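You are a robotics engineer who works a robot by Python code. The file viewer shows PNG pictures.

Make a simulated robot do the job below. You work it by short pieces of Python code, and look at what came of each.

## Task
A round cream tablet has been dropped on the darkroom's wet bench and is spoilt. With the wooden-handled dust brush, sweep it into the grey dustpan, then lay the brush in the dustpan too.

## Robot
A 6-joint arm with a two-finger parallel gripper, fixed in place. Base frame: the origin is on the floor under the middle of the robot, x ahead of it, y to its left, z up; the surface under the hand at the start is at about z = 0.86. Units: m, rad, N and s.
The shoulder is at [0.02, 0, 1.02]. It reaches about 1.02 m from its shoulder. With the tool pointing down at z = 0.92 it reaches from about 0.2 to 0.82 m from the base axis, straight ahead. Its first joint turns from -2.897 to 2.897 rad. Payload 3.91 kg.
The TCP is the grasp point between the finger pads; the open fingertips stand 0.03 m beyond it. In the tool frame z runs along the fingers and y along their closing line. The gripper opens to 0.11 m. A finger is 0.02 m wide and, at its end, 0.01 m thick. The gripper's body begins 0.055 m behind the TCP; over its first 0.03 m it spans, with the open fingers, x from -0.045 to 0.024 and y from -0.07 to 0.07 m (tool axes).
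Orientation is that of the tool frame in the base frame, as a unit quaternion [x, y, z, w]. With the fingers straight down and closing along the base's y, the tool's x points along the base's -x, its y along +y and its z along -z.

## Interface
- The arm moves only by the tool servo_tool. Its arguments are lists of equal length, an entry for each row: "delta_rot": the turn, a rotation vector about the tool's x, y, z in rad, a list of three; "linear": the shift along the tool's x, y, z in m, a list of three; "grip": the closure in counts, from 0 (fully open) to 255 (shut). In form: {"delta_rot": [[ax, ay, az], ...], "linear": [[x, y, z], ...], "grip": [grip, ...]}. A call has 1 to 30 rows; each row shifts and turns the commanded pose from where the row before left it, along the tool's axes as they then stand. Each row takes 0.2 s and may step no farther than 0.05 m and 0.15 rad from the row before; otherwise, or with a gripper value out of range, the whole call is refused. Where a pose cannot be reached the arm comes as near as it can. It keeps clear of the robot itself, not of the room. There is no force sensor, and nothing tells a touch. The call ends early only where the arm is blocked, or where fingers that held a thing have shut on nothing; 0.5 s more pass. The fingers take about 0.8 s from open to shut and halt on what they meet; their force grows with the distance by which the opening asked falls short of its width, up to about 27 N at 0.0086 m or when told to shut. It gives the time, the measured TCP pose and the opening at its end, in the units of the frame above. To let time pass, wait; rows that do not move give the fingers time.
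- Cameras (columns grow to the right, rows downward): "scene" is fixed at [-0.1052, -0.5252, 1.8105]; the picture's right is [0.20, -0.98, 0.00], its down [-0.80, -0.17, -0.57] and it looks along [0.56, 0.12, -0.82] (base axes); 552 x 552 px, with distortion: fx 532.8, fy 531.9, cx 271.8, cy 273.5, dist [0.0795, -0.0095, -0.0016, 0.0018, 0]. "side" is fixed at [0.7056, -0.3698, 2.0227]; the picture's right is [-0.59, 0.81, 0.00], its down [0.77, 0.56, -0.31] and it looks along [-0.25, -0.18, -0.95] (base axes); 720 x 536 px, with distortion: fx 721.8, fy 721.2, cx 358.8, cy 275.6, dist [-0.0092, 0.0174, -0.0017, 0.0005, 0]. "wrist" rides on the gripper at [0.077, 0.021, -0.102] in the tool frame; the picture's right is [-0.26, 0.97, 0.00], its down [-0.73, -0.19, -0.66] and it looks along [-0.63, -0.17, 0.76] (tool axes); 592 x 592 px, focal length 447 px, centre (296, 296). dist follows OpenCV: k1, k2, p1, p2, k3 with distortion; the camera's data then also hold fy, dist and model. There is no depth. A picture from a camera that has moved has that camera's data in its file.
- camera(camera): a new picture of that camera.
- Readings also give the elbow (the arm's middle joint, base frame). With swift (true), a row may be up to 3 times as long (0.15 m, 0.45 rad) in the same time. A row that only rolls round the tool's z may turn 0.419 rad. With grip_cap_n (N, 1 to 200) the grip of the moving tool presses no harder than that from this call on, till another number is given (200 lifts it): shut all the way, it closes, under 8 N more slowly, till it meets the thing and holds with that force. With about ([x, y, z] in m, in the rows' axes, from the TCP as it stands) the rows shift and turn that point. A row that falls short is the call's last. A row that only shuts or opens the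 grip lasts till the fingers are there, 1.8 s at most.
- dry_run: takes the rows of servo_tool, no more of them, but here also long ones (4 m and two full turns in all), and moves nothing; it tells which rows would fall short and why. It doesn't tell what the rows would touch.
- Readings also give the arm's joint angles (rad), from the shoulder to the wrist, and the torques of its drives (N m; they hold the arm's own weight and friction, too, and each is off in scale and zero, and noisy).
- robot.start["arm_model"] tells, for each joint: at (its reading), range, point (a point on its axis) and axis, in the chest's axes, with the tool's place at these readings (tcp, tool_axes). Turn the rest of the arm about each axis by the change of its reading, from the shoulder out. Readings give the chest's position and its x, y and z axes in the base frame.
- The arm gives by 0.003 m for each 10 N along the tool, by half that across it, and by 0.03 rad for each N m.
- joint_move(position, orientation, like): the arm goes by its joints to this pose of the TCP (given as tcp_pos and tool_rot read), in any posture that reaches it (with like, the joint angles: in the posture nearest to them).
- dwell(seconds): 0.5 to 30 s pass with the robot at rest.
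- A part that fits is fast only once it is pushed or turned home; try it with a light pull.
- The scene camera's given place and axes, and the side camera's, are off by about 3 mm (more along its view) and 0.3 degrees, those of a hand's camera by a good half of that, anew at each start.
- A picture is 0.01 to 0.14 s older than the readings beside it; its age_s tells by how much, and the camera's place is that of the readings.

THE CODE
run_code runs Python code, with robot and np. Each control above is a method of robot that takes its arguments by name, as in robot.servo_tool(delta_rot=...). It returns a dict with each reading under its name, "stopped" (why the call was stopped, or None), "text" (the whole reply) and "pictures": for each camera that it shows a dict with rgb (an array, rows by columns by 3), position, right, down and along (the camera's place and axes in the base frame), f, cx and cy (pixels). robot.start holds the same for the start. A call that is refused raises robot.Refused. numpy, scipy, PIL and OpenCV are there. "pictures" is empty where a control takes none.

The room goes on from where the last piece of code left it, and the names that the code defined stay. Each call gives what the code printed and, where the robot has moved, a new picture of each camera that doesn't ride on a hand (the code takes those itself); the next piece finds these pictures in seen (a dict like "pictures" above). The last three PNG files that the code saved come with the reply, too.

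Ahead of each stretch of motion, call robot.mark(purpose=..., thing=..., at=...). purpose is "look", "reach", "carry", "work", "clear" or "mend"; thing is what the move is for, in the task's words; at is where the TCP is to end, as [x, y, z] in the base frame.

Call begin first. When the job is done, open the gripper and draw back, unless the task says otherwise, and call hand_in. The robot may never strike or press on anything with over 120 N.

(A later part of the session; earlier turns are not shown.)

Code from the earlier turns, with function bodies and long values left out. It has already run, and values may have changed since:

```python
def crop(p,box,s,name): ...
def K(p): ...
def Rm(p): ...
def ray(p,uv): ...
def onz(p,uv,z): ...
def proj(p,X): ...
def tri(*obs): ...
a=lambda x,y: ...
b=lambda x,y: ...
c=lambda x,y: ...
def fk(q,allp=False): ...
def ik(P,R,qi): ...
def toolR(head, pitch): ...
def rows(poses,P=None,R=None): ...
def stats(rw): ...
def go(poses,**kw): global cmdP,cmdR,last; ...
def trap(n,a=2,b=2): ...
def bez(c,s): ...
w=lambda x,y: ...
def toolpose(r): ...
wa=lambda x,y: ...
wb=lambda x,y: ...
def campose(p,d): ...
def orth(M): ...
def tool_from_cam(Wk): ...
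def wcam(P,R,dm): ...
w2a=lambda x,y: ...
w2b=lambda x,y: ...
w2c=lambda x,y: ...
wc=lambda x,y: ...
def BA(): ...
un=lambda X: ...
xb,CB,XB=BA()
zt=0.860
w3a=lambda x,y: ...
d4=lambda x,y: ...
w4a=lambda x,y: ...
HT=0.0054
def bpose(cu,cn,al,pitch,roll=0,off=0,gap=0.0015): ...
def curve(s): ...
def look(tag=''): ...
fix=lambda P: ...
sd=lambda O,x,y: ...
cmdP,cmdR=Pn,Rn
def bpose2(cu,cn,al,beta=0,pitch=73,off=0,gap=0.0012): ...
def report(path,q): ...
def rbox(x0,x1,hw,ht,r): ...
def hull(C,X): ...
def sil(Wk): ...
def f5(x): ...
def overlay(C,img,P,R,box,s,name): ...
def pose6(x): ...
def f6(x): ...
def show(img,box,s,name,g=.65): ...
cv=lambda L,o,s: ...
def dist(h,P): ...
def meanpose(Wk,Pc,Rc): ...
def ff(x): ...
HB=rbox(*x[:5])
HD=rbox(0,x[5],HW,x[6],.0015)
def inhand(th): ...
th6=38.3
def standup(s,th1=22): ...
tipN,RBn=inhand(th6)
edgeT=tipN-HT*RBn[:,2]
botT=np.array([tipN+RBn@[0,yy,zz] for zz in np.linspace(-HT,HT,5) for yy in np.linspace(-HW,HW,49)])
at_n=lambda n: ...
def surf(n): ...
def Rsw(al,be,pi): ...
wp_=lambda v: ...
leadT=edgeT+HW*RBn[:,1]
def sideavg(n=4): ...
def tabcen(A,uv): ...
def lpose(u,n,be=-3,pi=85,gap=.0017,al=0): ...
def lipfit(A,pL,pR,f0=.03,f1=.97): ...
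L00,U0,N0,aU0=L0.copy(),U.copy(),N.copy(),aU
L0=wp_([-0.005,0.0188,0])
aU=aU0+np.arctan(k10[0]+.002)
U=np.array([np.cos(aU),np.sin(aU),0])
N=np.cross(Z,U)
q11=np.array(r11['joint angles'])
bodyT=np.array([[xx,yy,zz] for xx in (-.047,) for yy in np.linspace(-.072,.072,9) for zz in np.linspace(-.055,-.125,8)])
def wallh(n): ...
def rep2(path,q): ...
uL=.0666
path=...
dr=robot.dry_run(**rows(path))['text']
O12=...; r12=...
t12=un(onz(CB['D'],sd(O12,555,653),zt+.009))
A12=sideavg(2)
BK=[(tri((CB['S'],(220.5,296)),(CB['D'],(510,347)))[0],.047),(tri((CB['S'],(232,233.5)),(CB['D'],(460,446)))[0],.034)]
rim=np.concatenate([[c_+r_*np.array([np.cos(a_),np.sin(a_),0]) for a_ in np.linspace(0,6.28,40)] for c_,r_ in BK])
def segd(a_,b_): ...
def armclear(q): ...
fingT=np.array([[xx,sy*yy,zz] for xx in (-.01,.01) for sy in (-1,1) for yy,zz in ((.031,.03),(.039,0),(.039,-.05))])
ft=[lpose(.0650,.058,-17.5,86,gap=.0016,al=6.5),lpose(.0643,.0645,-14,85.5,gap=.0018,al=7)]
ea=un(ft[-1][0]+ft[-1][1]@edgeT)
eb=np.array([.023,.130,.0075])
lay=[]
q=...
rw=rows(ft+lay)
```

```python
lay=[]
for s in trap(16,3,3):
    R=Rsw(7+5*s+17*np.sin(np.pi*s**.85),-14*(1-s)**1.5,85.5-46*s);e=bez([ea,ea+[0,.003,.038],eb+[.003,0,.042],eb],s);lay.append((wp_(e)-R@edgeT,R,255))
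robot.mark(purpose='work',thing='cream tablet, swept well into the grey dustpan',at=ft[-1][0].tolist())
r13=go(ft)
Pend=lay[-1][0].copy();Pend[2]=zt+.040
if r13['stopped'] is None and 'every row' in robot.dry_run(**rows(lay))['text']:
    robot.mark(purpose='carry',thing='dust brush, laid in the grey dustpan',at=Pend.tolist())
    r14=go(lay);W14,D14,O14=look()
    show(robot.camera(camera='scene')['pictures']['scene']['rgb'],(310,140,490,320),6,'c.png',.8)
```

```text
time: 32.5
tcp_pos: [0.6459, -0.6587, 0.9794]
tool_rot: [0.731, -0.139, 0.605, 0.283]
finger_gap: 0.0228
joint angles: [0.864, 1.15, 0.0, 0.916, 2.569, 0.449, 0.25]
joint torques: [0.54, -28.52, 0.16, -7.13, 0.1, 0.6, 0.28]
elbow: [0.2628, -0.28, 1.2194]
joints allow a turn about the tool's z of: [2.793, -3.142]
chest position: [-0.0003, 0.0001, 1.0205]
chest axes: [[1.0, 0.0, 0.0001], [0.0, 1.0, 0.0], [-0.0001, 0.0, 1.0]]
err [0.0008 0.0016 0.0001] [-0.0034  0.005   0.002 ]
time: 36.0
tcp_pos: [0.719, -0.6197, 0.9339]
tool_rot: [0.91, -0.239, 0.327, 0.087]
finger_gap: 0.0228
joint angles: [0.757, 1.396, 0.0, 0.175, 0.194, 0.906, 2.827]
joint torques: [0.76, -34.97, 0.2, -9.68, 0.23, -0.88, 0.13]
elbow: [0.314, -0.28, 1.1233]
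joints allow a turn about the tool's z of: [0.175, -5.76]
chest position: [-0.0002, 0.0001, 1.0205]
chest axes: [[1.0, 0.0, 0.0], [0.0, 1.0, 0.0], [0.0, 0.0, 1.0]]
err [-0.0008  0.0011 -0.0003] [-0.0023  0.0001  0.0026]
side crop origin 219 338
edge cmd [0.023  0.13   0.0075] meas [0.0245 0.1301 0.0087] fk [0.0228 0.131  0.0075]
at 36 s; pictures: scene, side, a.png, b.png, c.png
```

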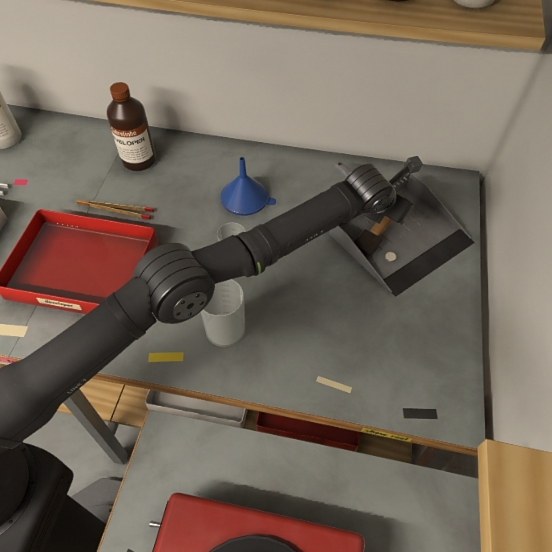

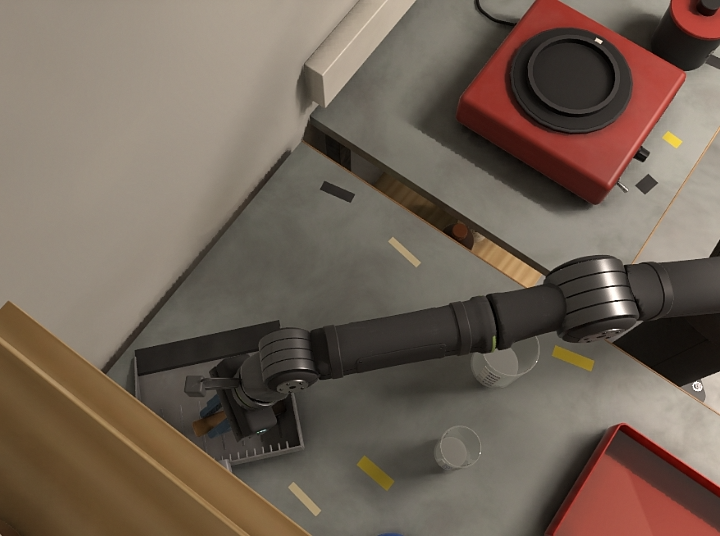

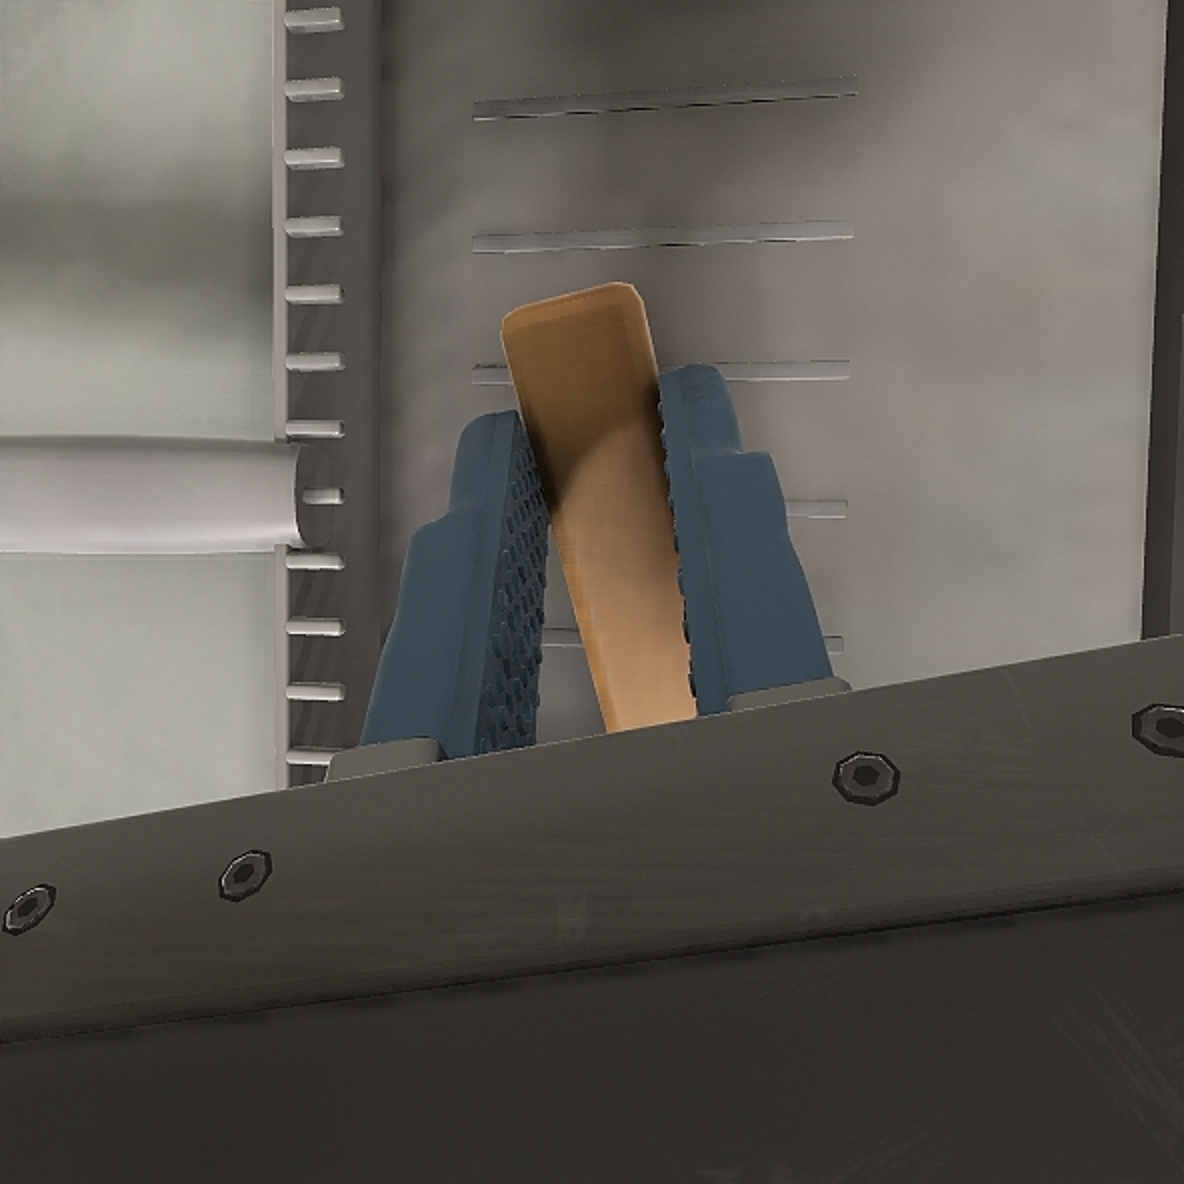

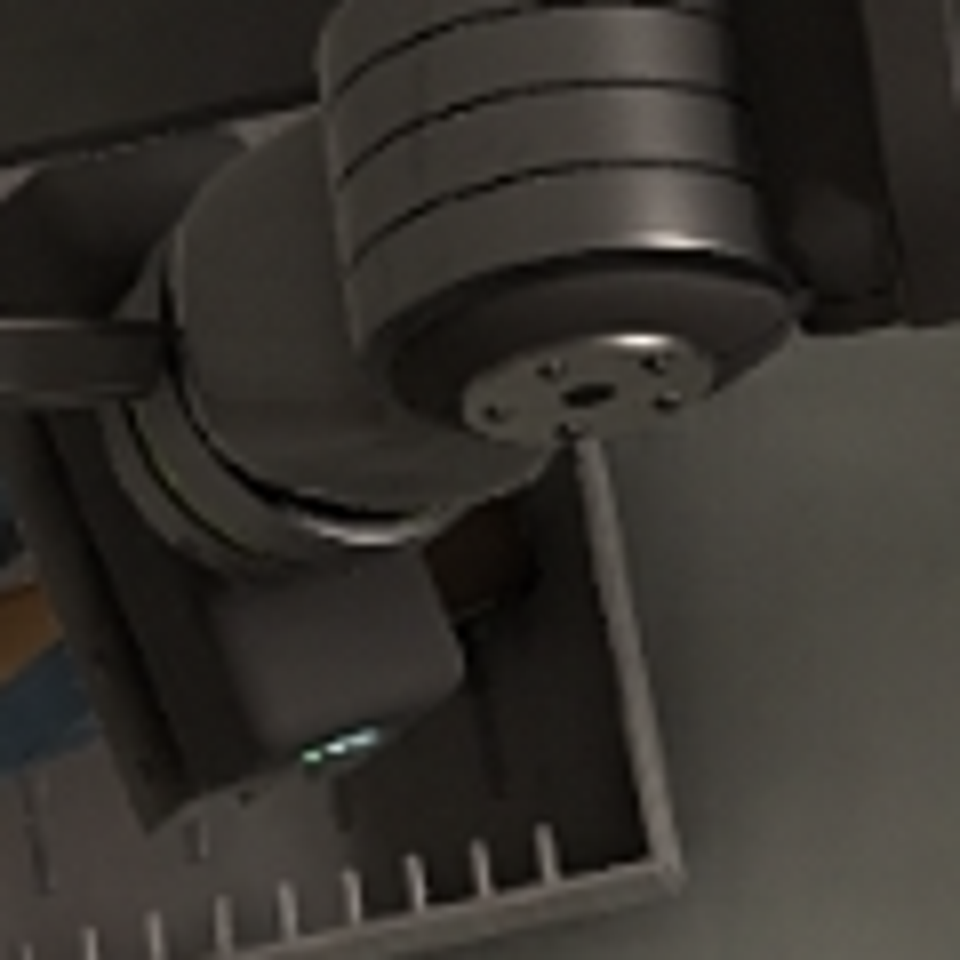

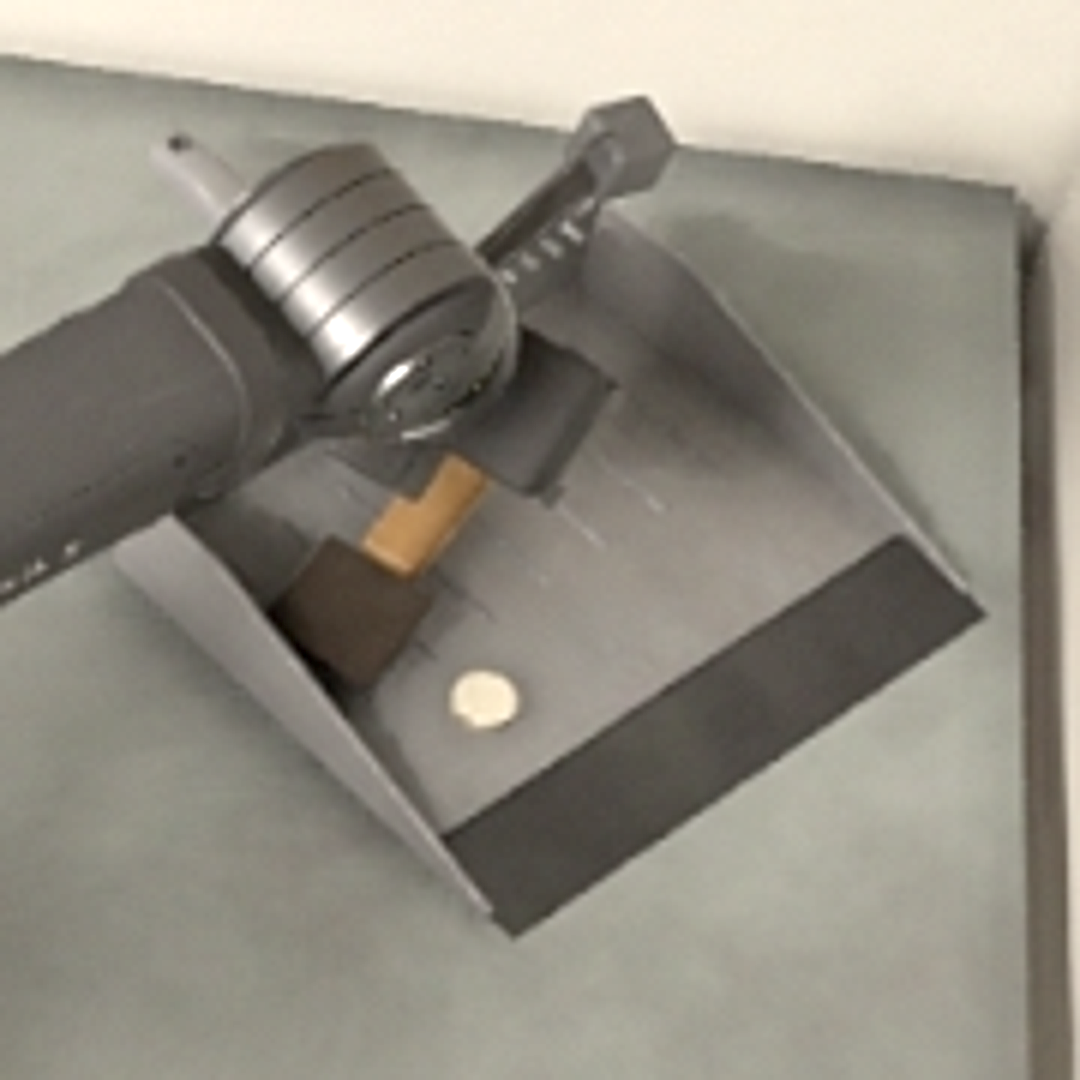

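```python
print('tablet',un(onz(CB['S'],(310+484/6-.5,140+698/6-.5),zt+.008)))
ec=np.array([.024,.1215,.0035])
dn=[(wp_([.0235,.1245,.0068])-cmdR@edgeT,cmdR,255),(wp_(ec+[0,0,.0008])-cmdR@edgeT,cmdR,255)]
for s in trap(7,1,2):
    R=Rsw(12,0,39.5+3.5*s);p_,r_=inhand(th6+20.0*s);P=wp_(ec+[-.003*s,0,0])-R@(p_-HT*r_[:,2]);dn.append((P,R,255))
q=np.array(r14['joint angles'])
for p,r,g in dn:
    q,e=ik(p,r,q);B=np.array([un(x_) for x_ in p+bodyT@r.T]);print(un(p),q[3].round(3),round(e,4),'body low corner',B[np.argmin(B[:,2]-.01*B[:,1])],'fingertip',((p+fingT@r.T)[:,2].min()-zt).round(4),'arm',armclear(q).round(3))
print('handle low',((P+(p_+HB[HB[:,0]>.1]@r_.T)@R.T)[:,2].min()-zt).round(4))
dr=robot.dry_run(**rows(dn))['text'];print(dr)
if 'every row' in dr:
    r15=go(dn);W15,D15,O15=look()
    show(robot.camera(camera='scene')['pictures']['scene']['rgb'],(310,140,490,320),6,'c.png',.8)
```

```text
tablet [0.0602 0.0807 0.008 ]
[0.1126 0.1434 0.0735] 0.164 0.0 body low corner [0.0279 0.1991 0.086 ] fingertip 0.044 arm 0.062
[0.1131 0.1404 0.071 ] 0.158 0.0 body low corner [0.0284 0.1961 0.0835] fingertip 0.0415 arm 0.059
[0.1143 0.1408 0.0678] 0.157 0.0 body low corner [0.0296 0.1964 0.08  ] fingertip 0.0384 arm 0.056
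[0.1166 0.1414 0.063 ] 0.155 0.0 body low corner [0.0318 0.1969 0.0743] fingertip 0.0337 arm 0.052
[0.1187 0.1419 0.058 ] 0.157 0.0 body low corner [0.0337 0.1975 0.0685] fingertip 0.0288 arm 0.048
[0.1205 0.1424 0.0529] 0.162 0.0 body low corner [0.0354 0.1979 0.0626] fingertip 0.0238 arm 0.044
[0.122  0.1428 0.0476] 0.169 0.0 body low corner [0.0368 0.1983 0.0566] fingertip 0.0187 arm 0.041
[0.1228 0.1431 0.0441] 0.176 0.0 body low corner [0.0376 0.1986 0.0525] fingertip 0.0152 arm 0.039
[0.1232 0.1432 0.0423] 0.18 0.0 body low corner [0.0379 0.1987 0.0504] fingertip 0.0135 arm 0.038
handle low 0.0059
every row is in reach
time: 38.3
tcp_pos: [0.7237, -0.6323, 0.9012]
tool_rot: [0.901, -0.239, 0.351, 0.092]
finger_gap: 0.0228
joint angles: [0.768, 1.449, 0.0, 0.169, 0.236, 0.813, 2.793]
joint torques: [0.35, -33.66, 0.12, -9.36, 0.31, -0.79, 0.15]
elbow: [0.3164, -0.2847, 1.099]
joints allow a turn about the tool's z of: [0.175, -5.76]
chest position: [-0.0002, 0.0001, 1.0205]
chest axes: [[1.0, 0.0, 0.0], [0.0, 1.0, 0.0], [0.0, 0.0, 1.0]]
err [-0.0006  0.0001 -0.0011] [ 0.0057  0.006  -0.0008]
side crop origin 212 341
edge cmd [ 0.0383  0.1252 -0.0299] meas [ 0.0374  0.124  -0.0309] fk [ 0.0368  0.1258 -0.0306]
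at 38 s; pictures: scene, side, a.png, b.png, c.png
```

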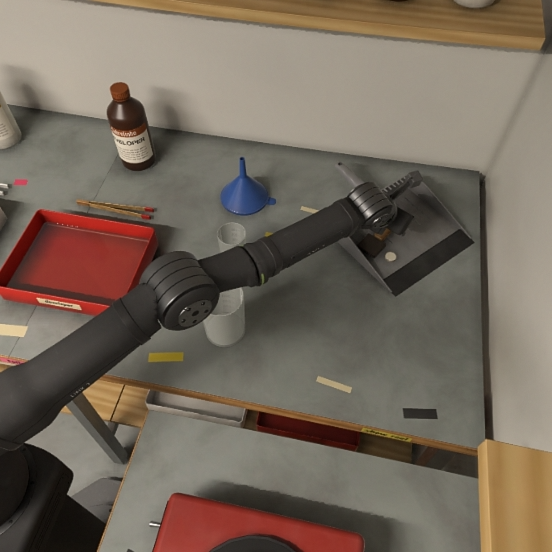

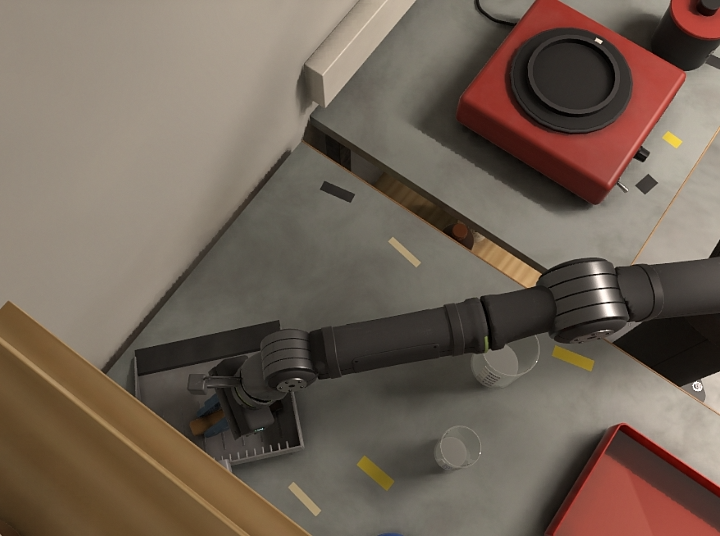

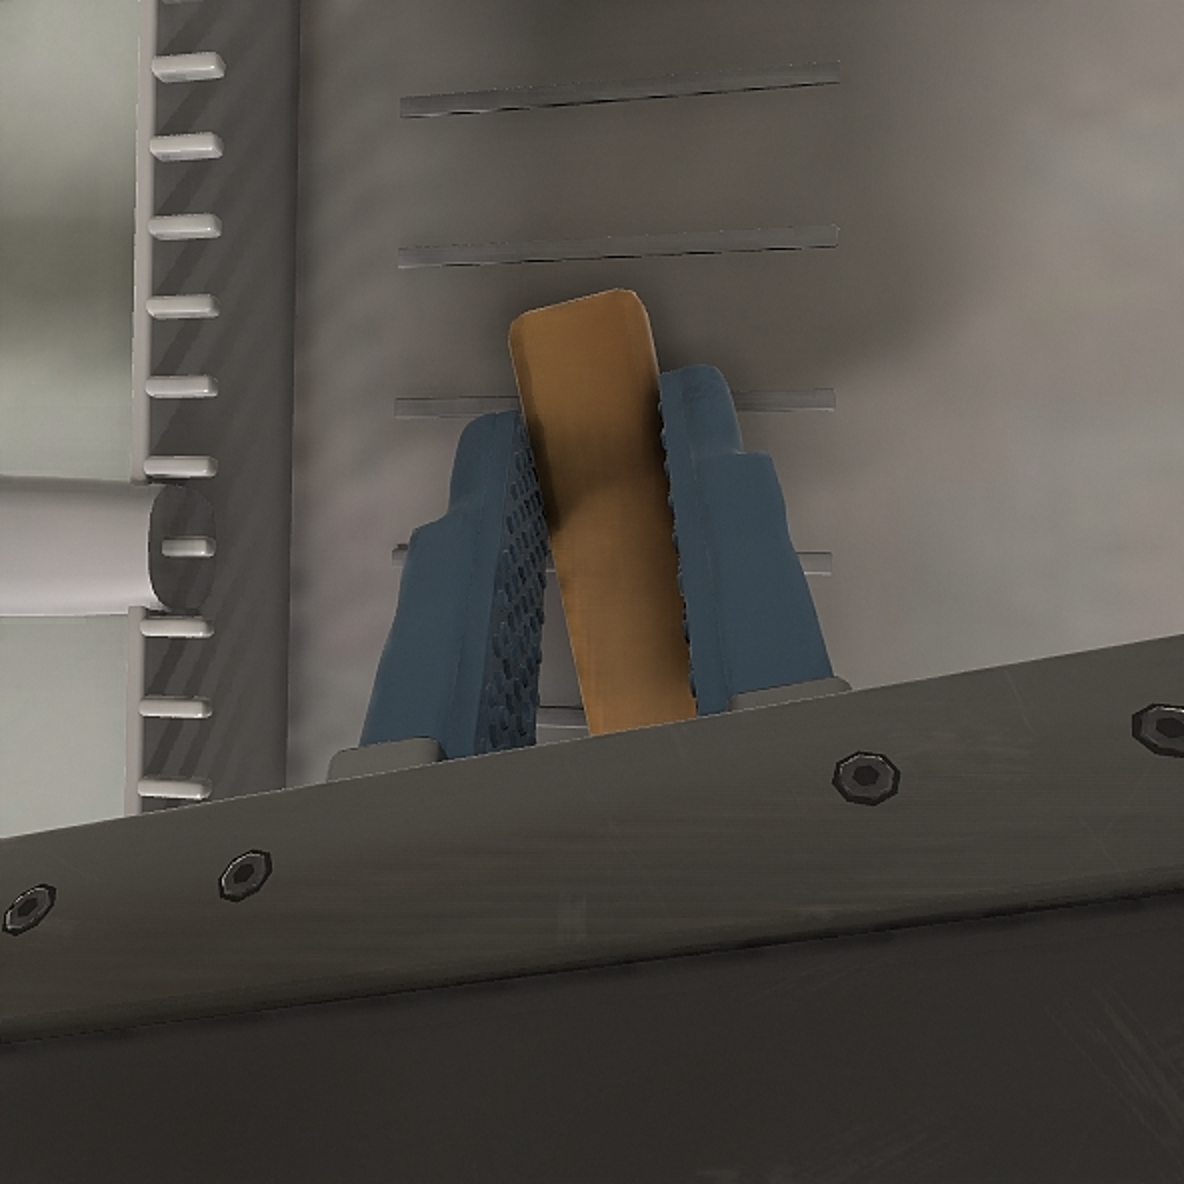

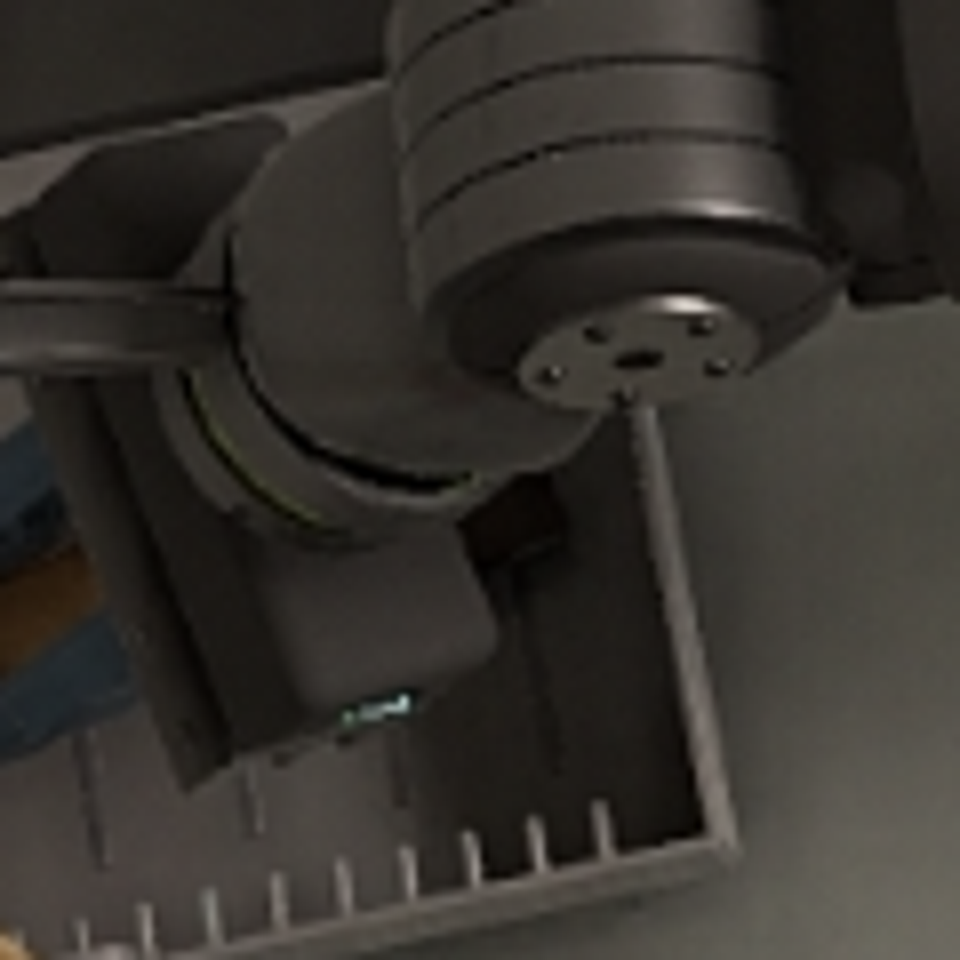

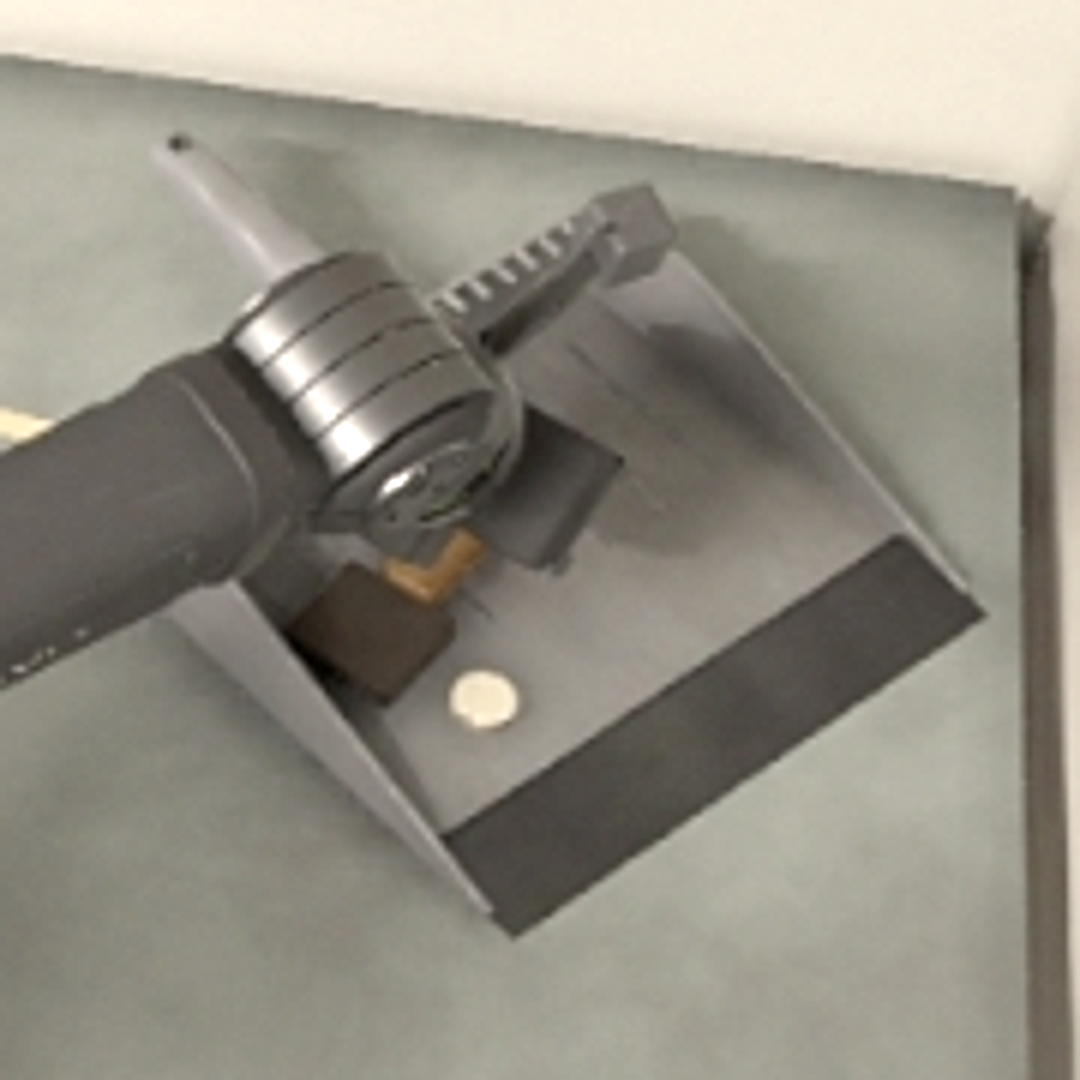

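```python
Pa=cmdP.copy();Pz=np.array([0.60,-0.53,1.08])
out=[(Pa,cmdR,155)]+[(bez([Pa,Pa+[-.02,.012,.08],Pz+[.04,-.03,-.02],Pz],s),Rsw(12,0,43-3*s),np.interp(s,[0,.3,.8],[155,155,0])) for s in trap(10,2,2)]
rw=rows(out);print(stats(rw));dr=robot.dry_run(**rw)['text'];print(dr)
if 'every row' in dr:
    robot.mark(purpose='clear',thing='dust brush in the grey dustpan',at=Pz.tolist())
    r16=go(out)
    W16=robot.camera(camera='wrist')['pictures']['wrist'];crop(W16,(0,0,592,592),1.5,'a.png')
    A16=sideavg(2);show(A16.astype(np.uint8),(110,280,330,490),5,'b.png',.8)
    S16=robot.camera(camera='scene')['pictures']['scene'];show(S16['rgb'],(310,140,490,320),6,'c.png',.8)
    print('lip',lipfit(A16,(278.7,319.8),(133.5,350.5)))
    print('pan centre shift',np.linalg.norm((L0+.121*U+.11*N)-(L00+.121*U0+.11*N0)),np.degrees(aU-aU0))
```

```text
(11, np.float64(0.034), np.float64(0.0065))
every row is in reach
time: 41.2
tcp_pos: [0.599, -0.53, 1.0791]
tool_rot: [0.909, -0.238, 0.332, 0.087]
finger_gap: 0.1099
joint angles: [0.787, 0.771, 0.0, 0.995, 0.274, 0.712, 2.721]
joint torques: [1.08, -26.07, 0.26, -9.56, 0.16, -0.69, 0.18]
elbow: [0.2125, -0.1934, 1.3438]
joints allow a turn about the tool's z of: [0.175, -5.76]
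chest position: [-0.0002, 0.0001, 1.0205]
chest axes: [[1.0, 0.0, 0.0], [0.0, 1.0, 0.0], [0.0, 0.0, 1.0]]
err [-0.001   0.     -0.0009] [-0.0012 -0.0019  0.0048]
lip [-0.0021  0.0004]
pan centre shift 0.012807342653648208 -2.778168725839416
at 41 s; pictures: scene, side, a.png, b.png, c.png
```

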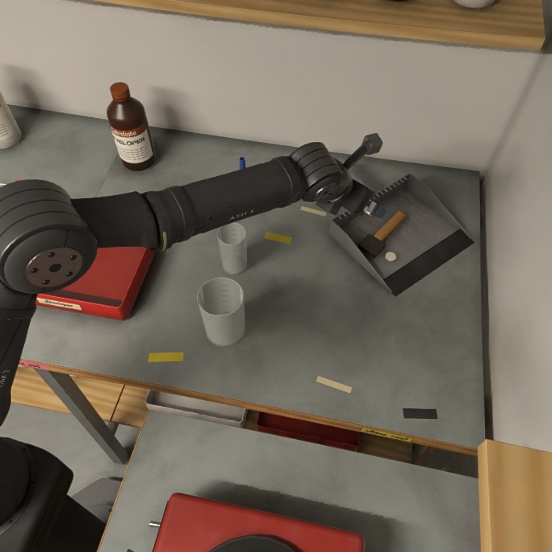

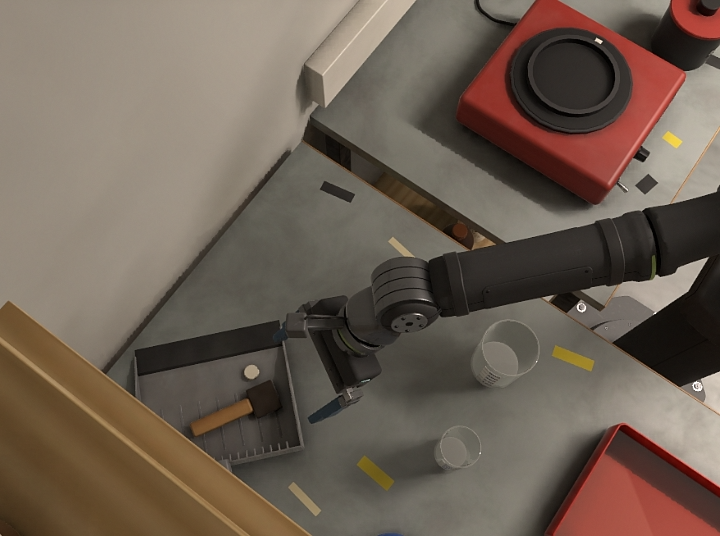

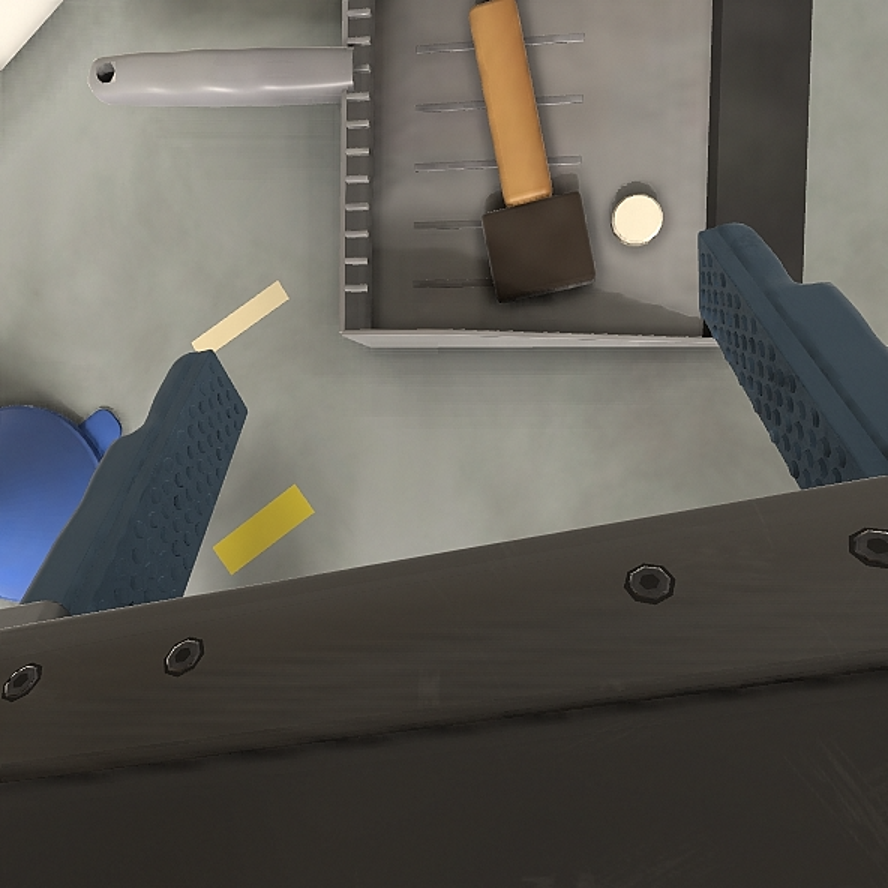

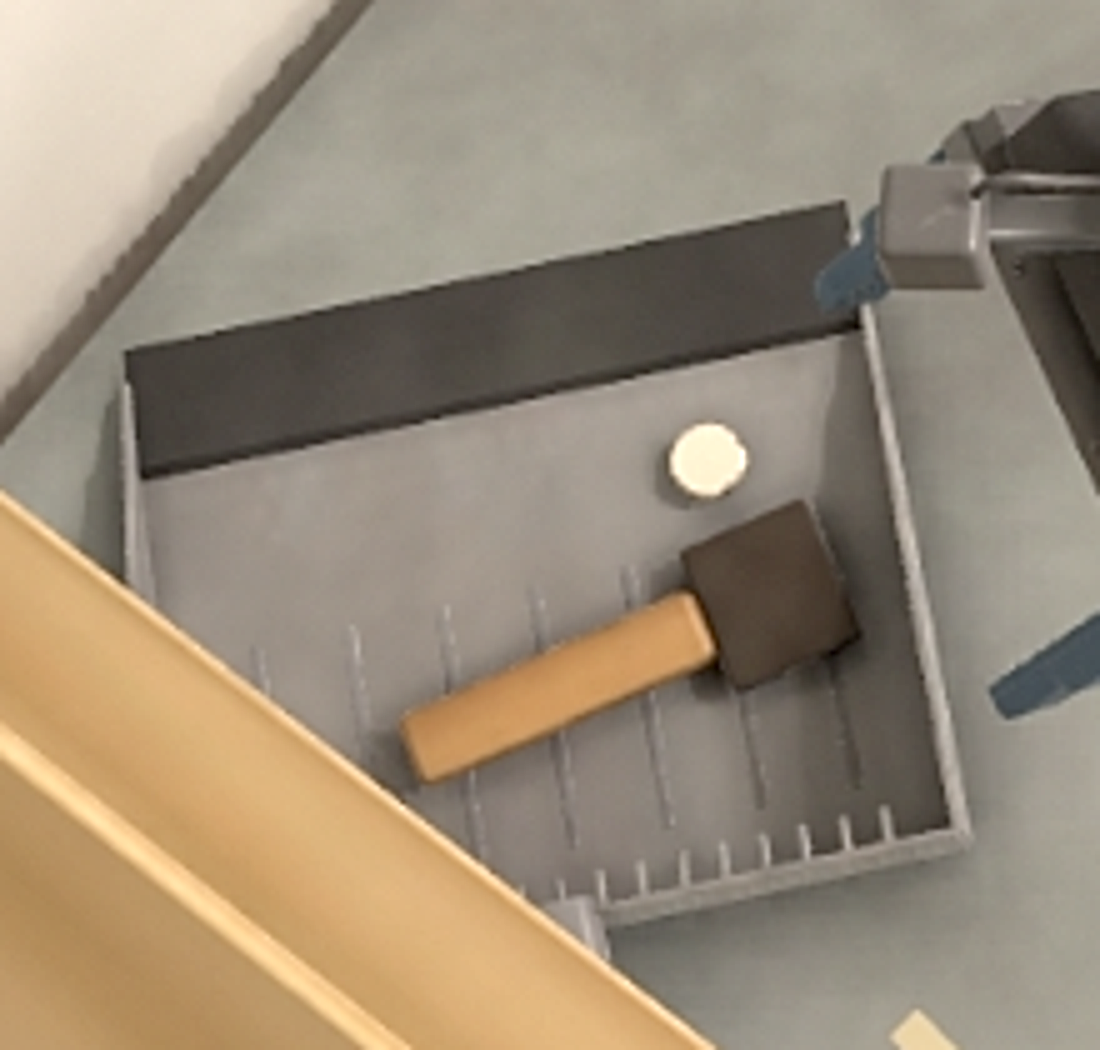

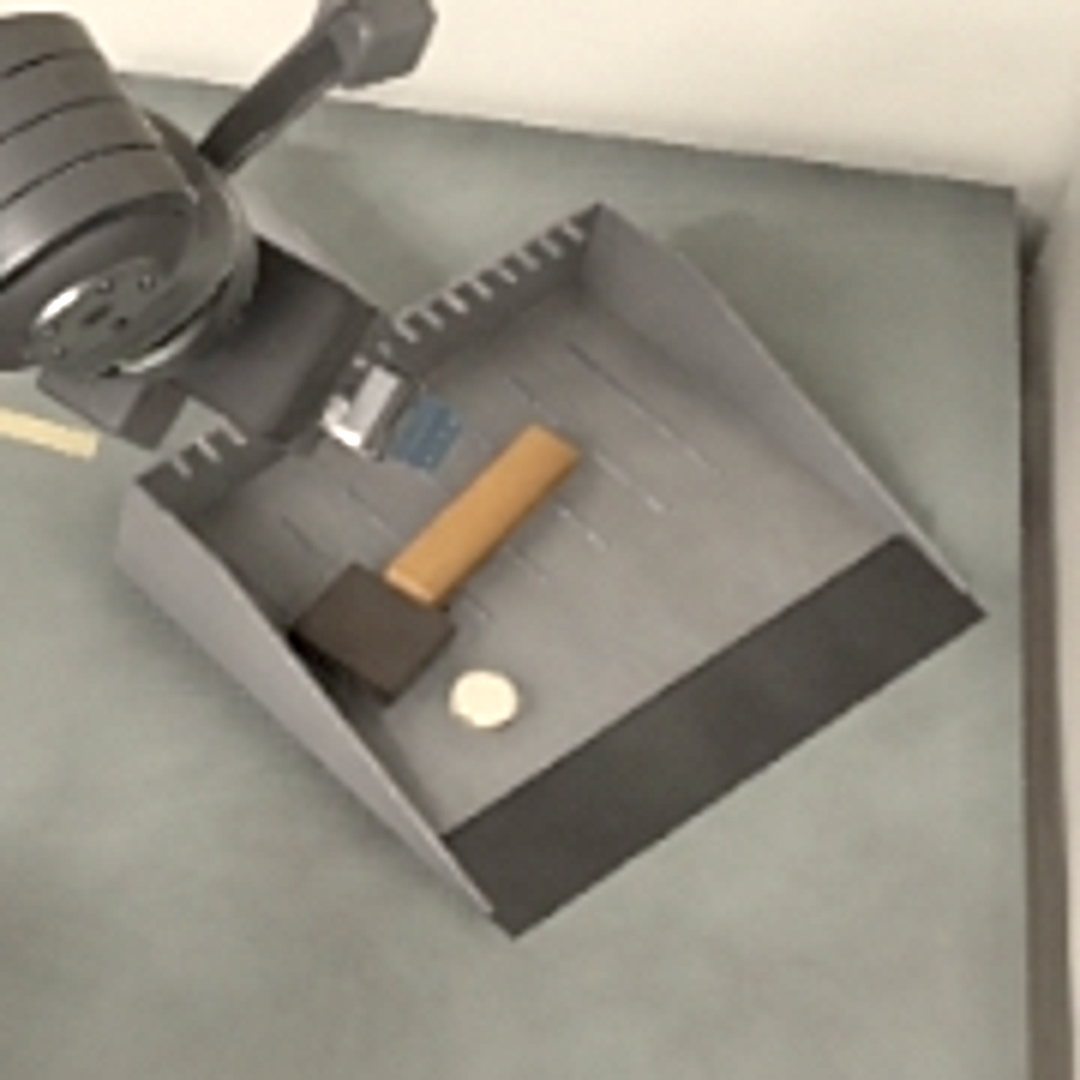

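Request:
hand_in()

```text
Handed in.
```

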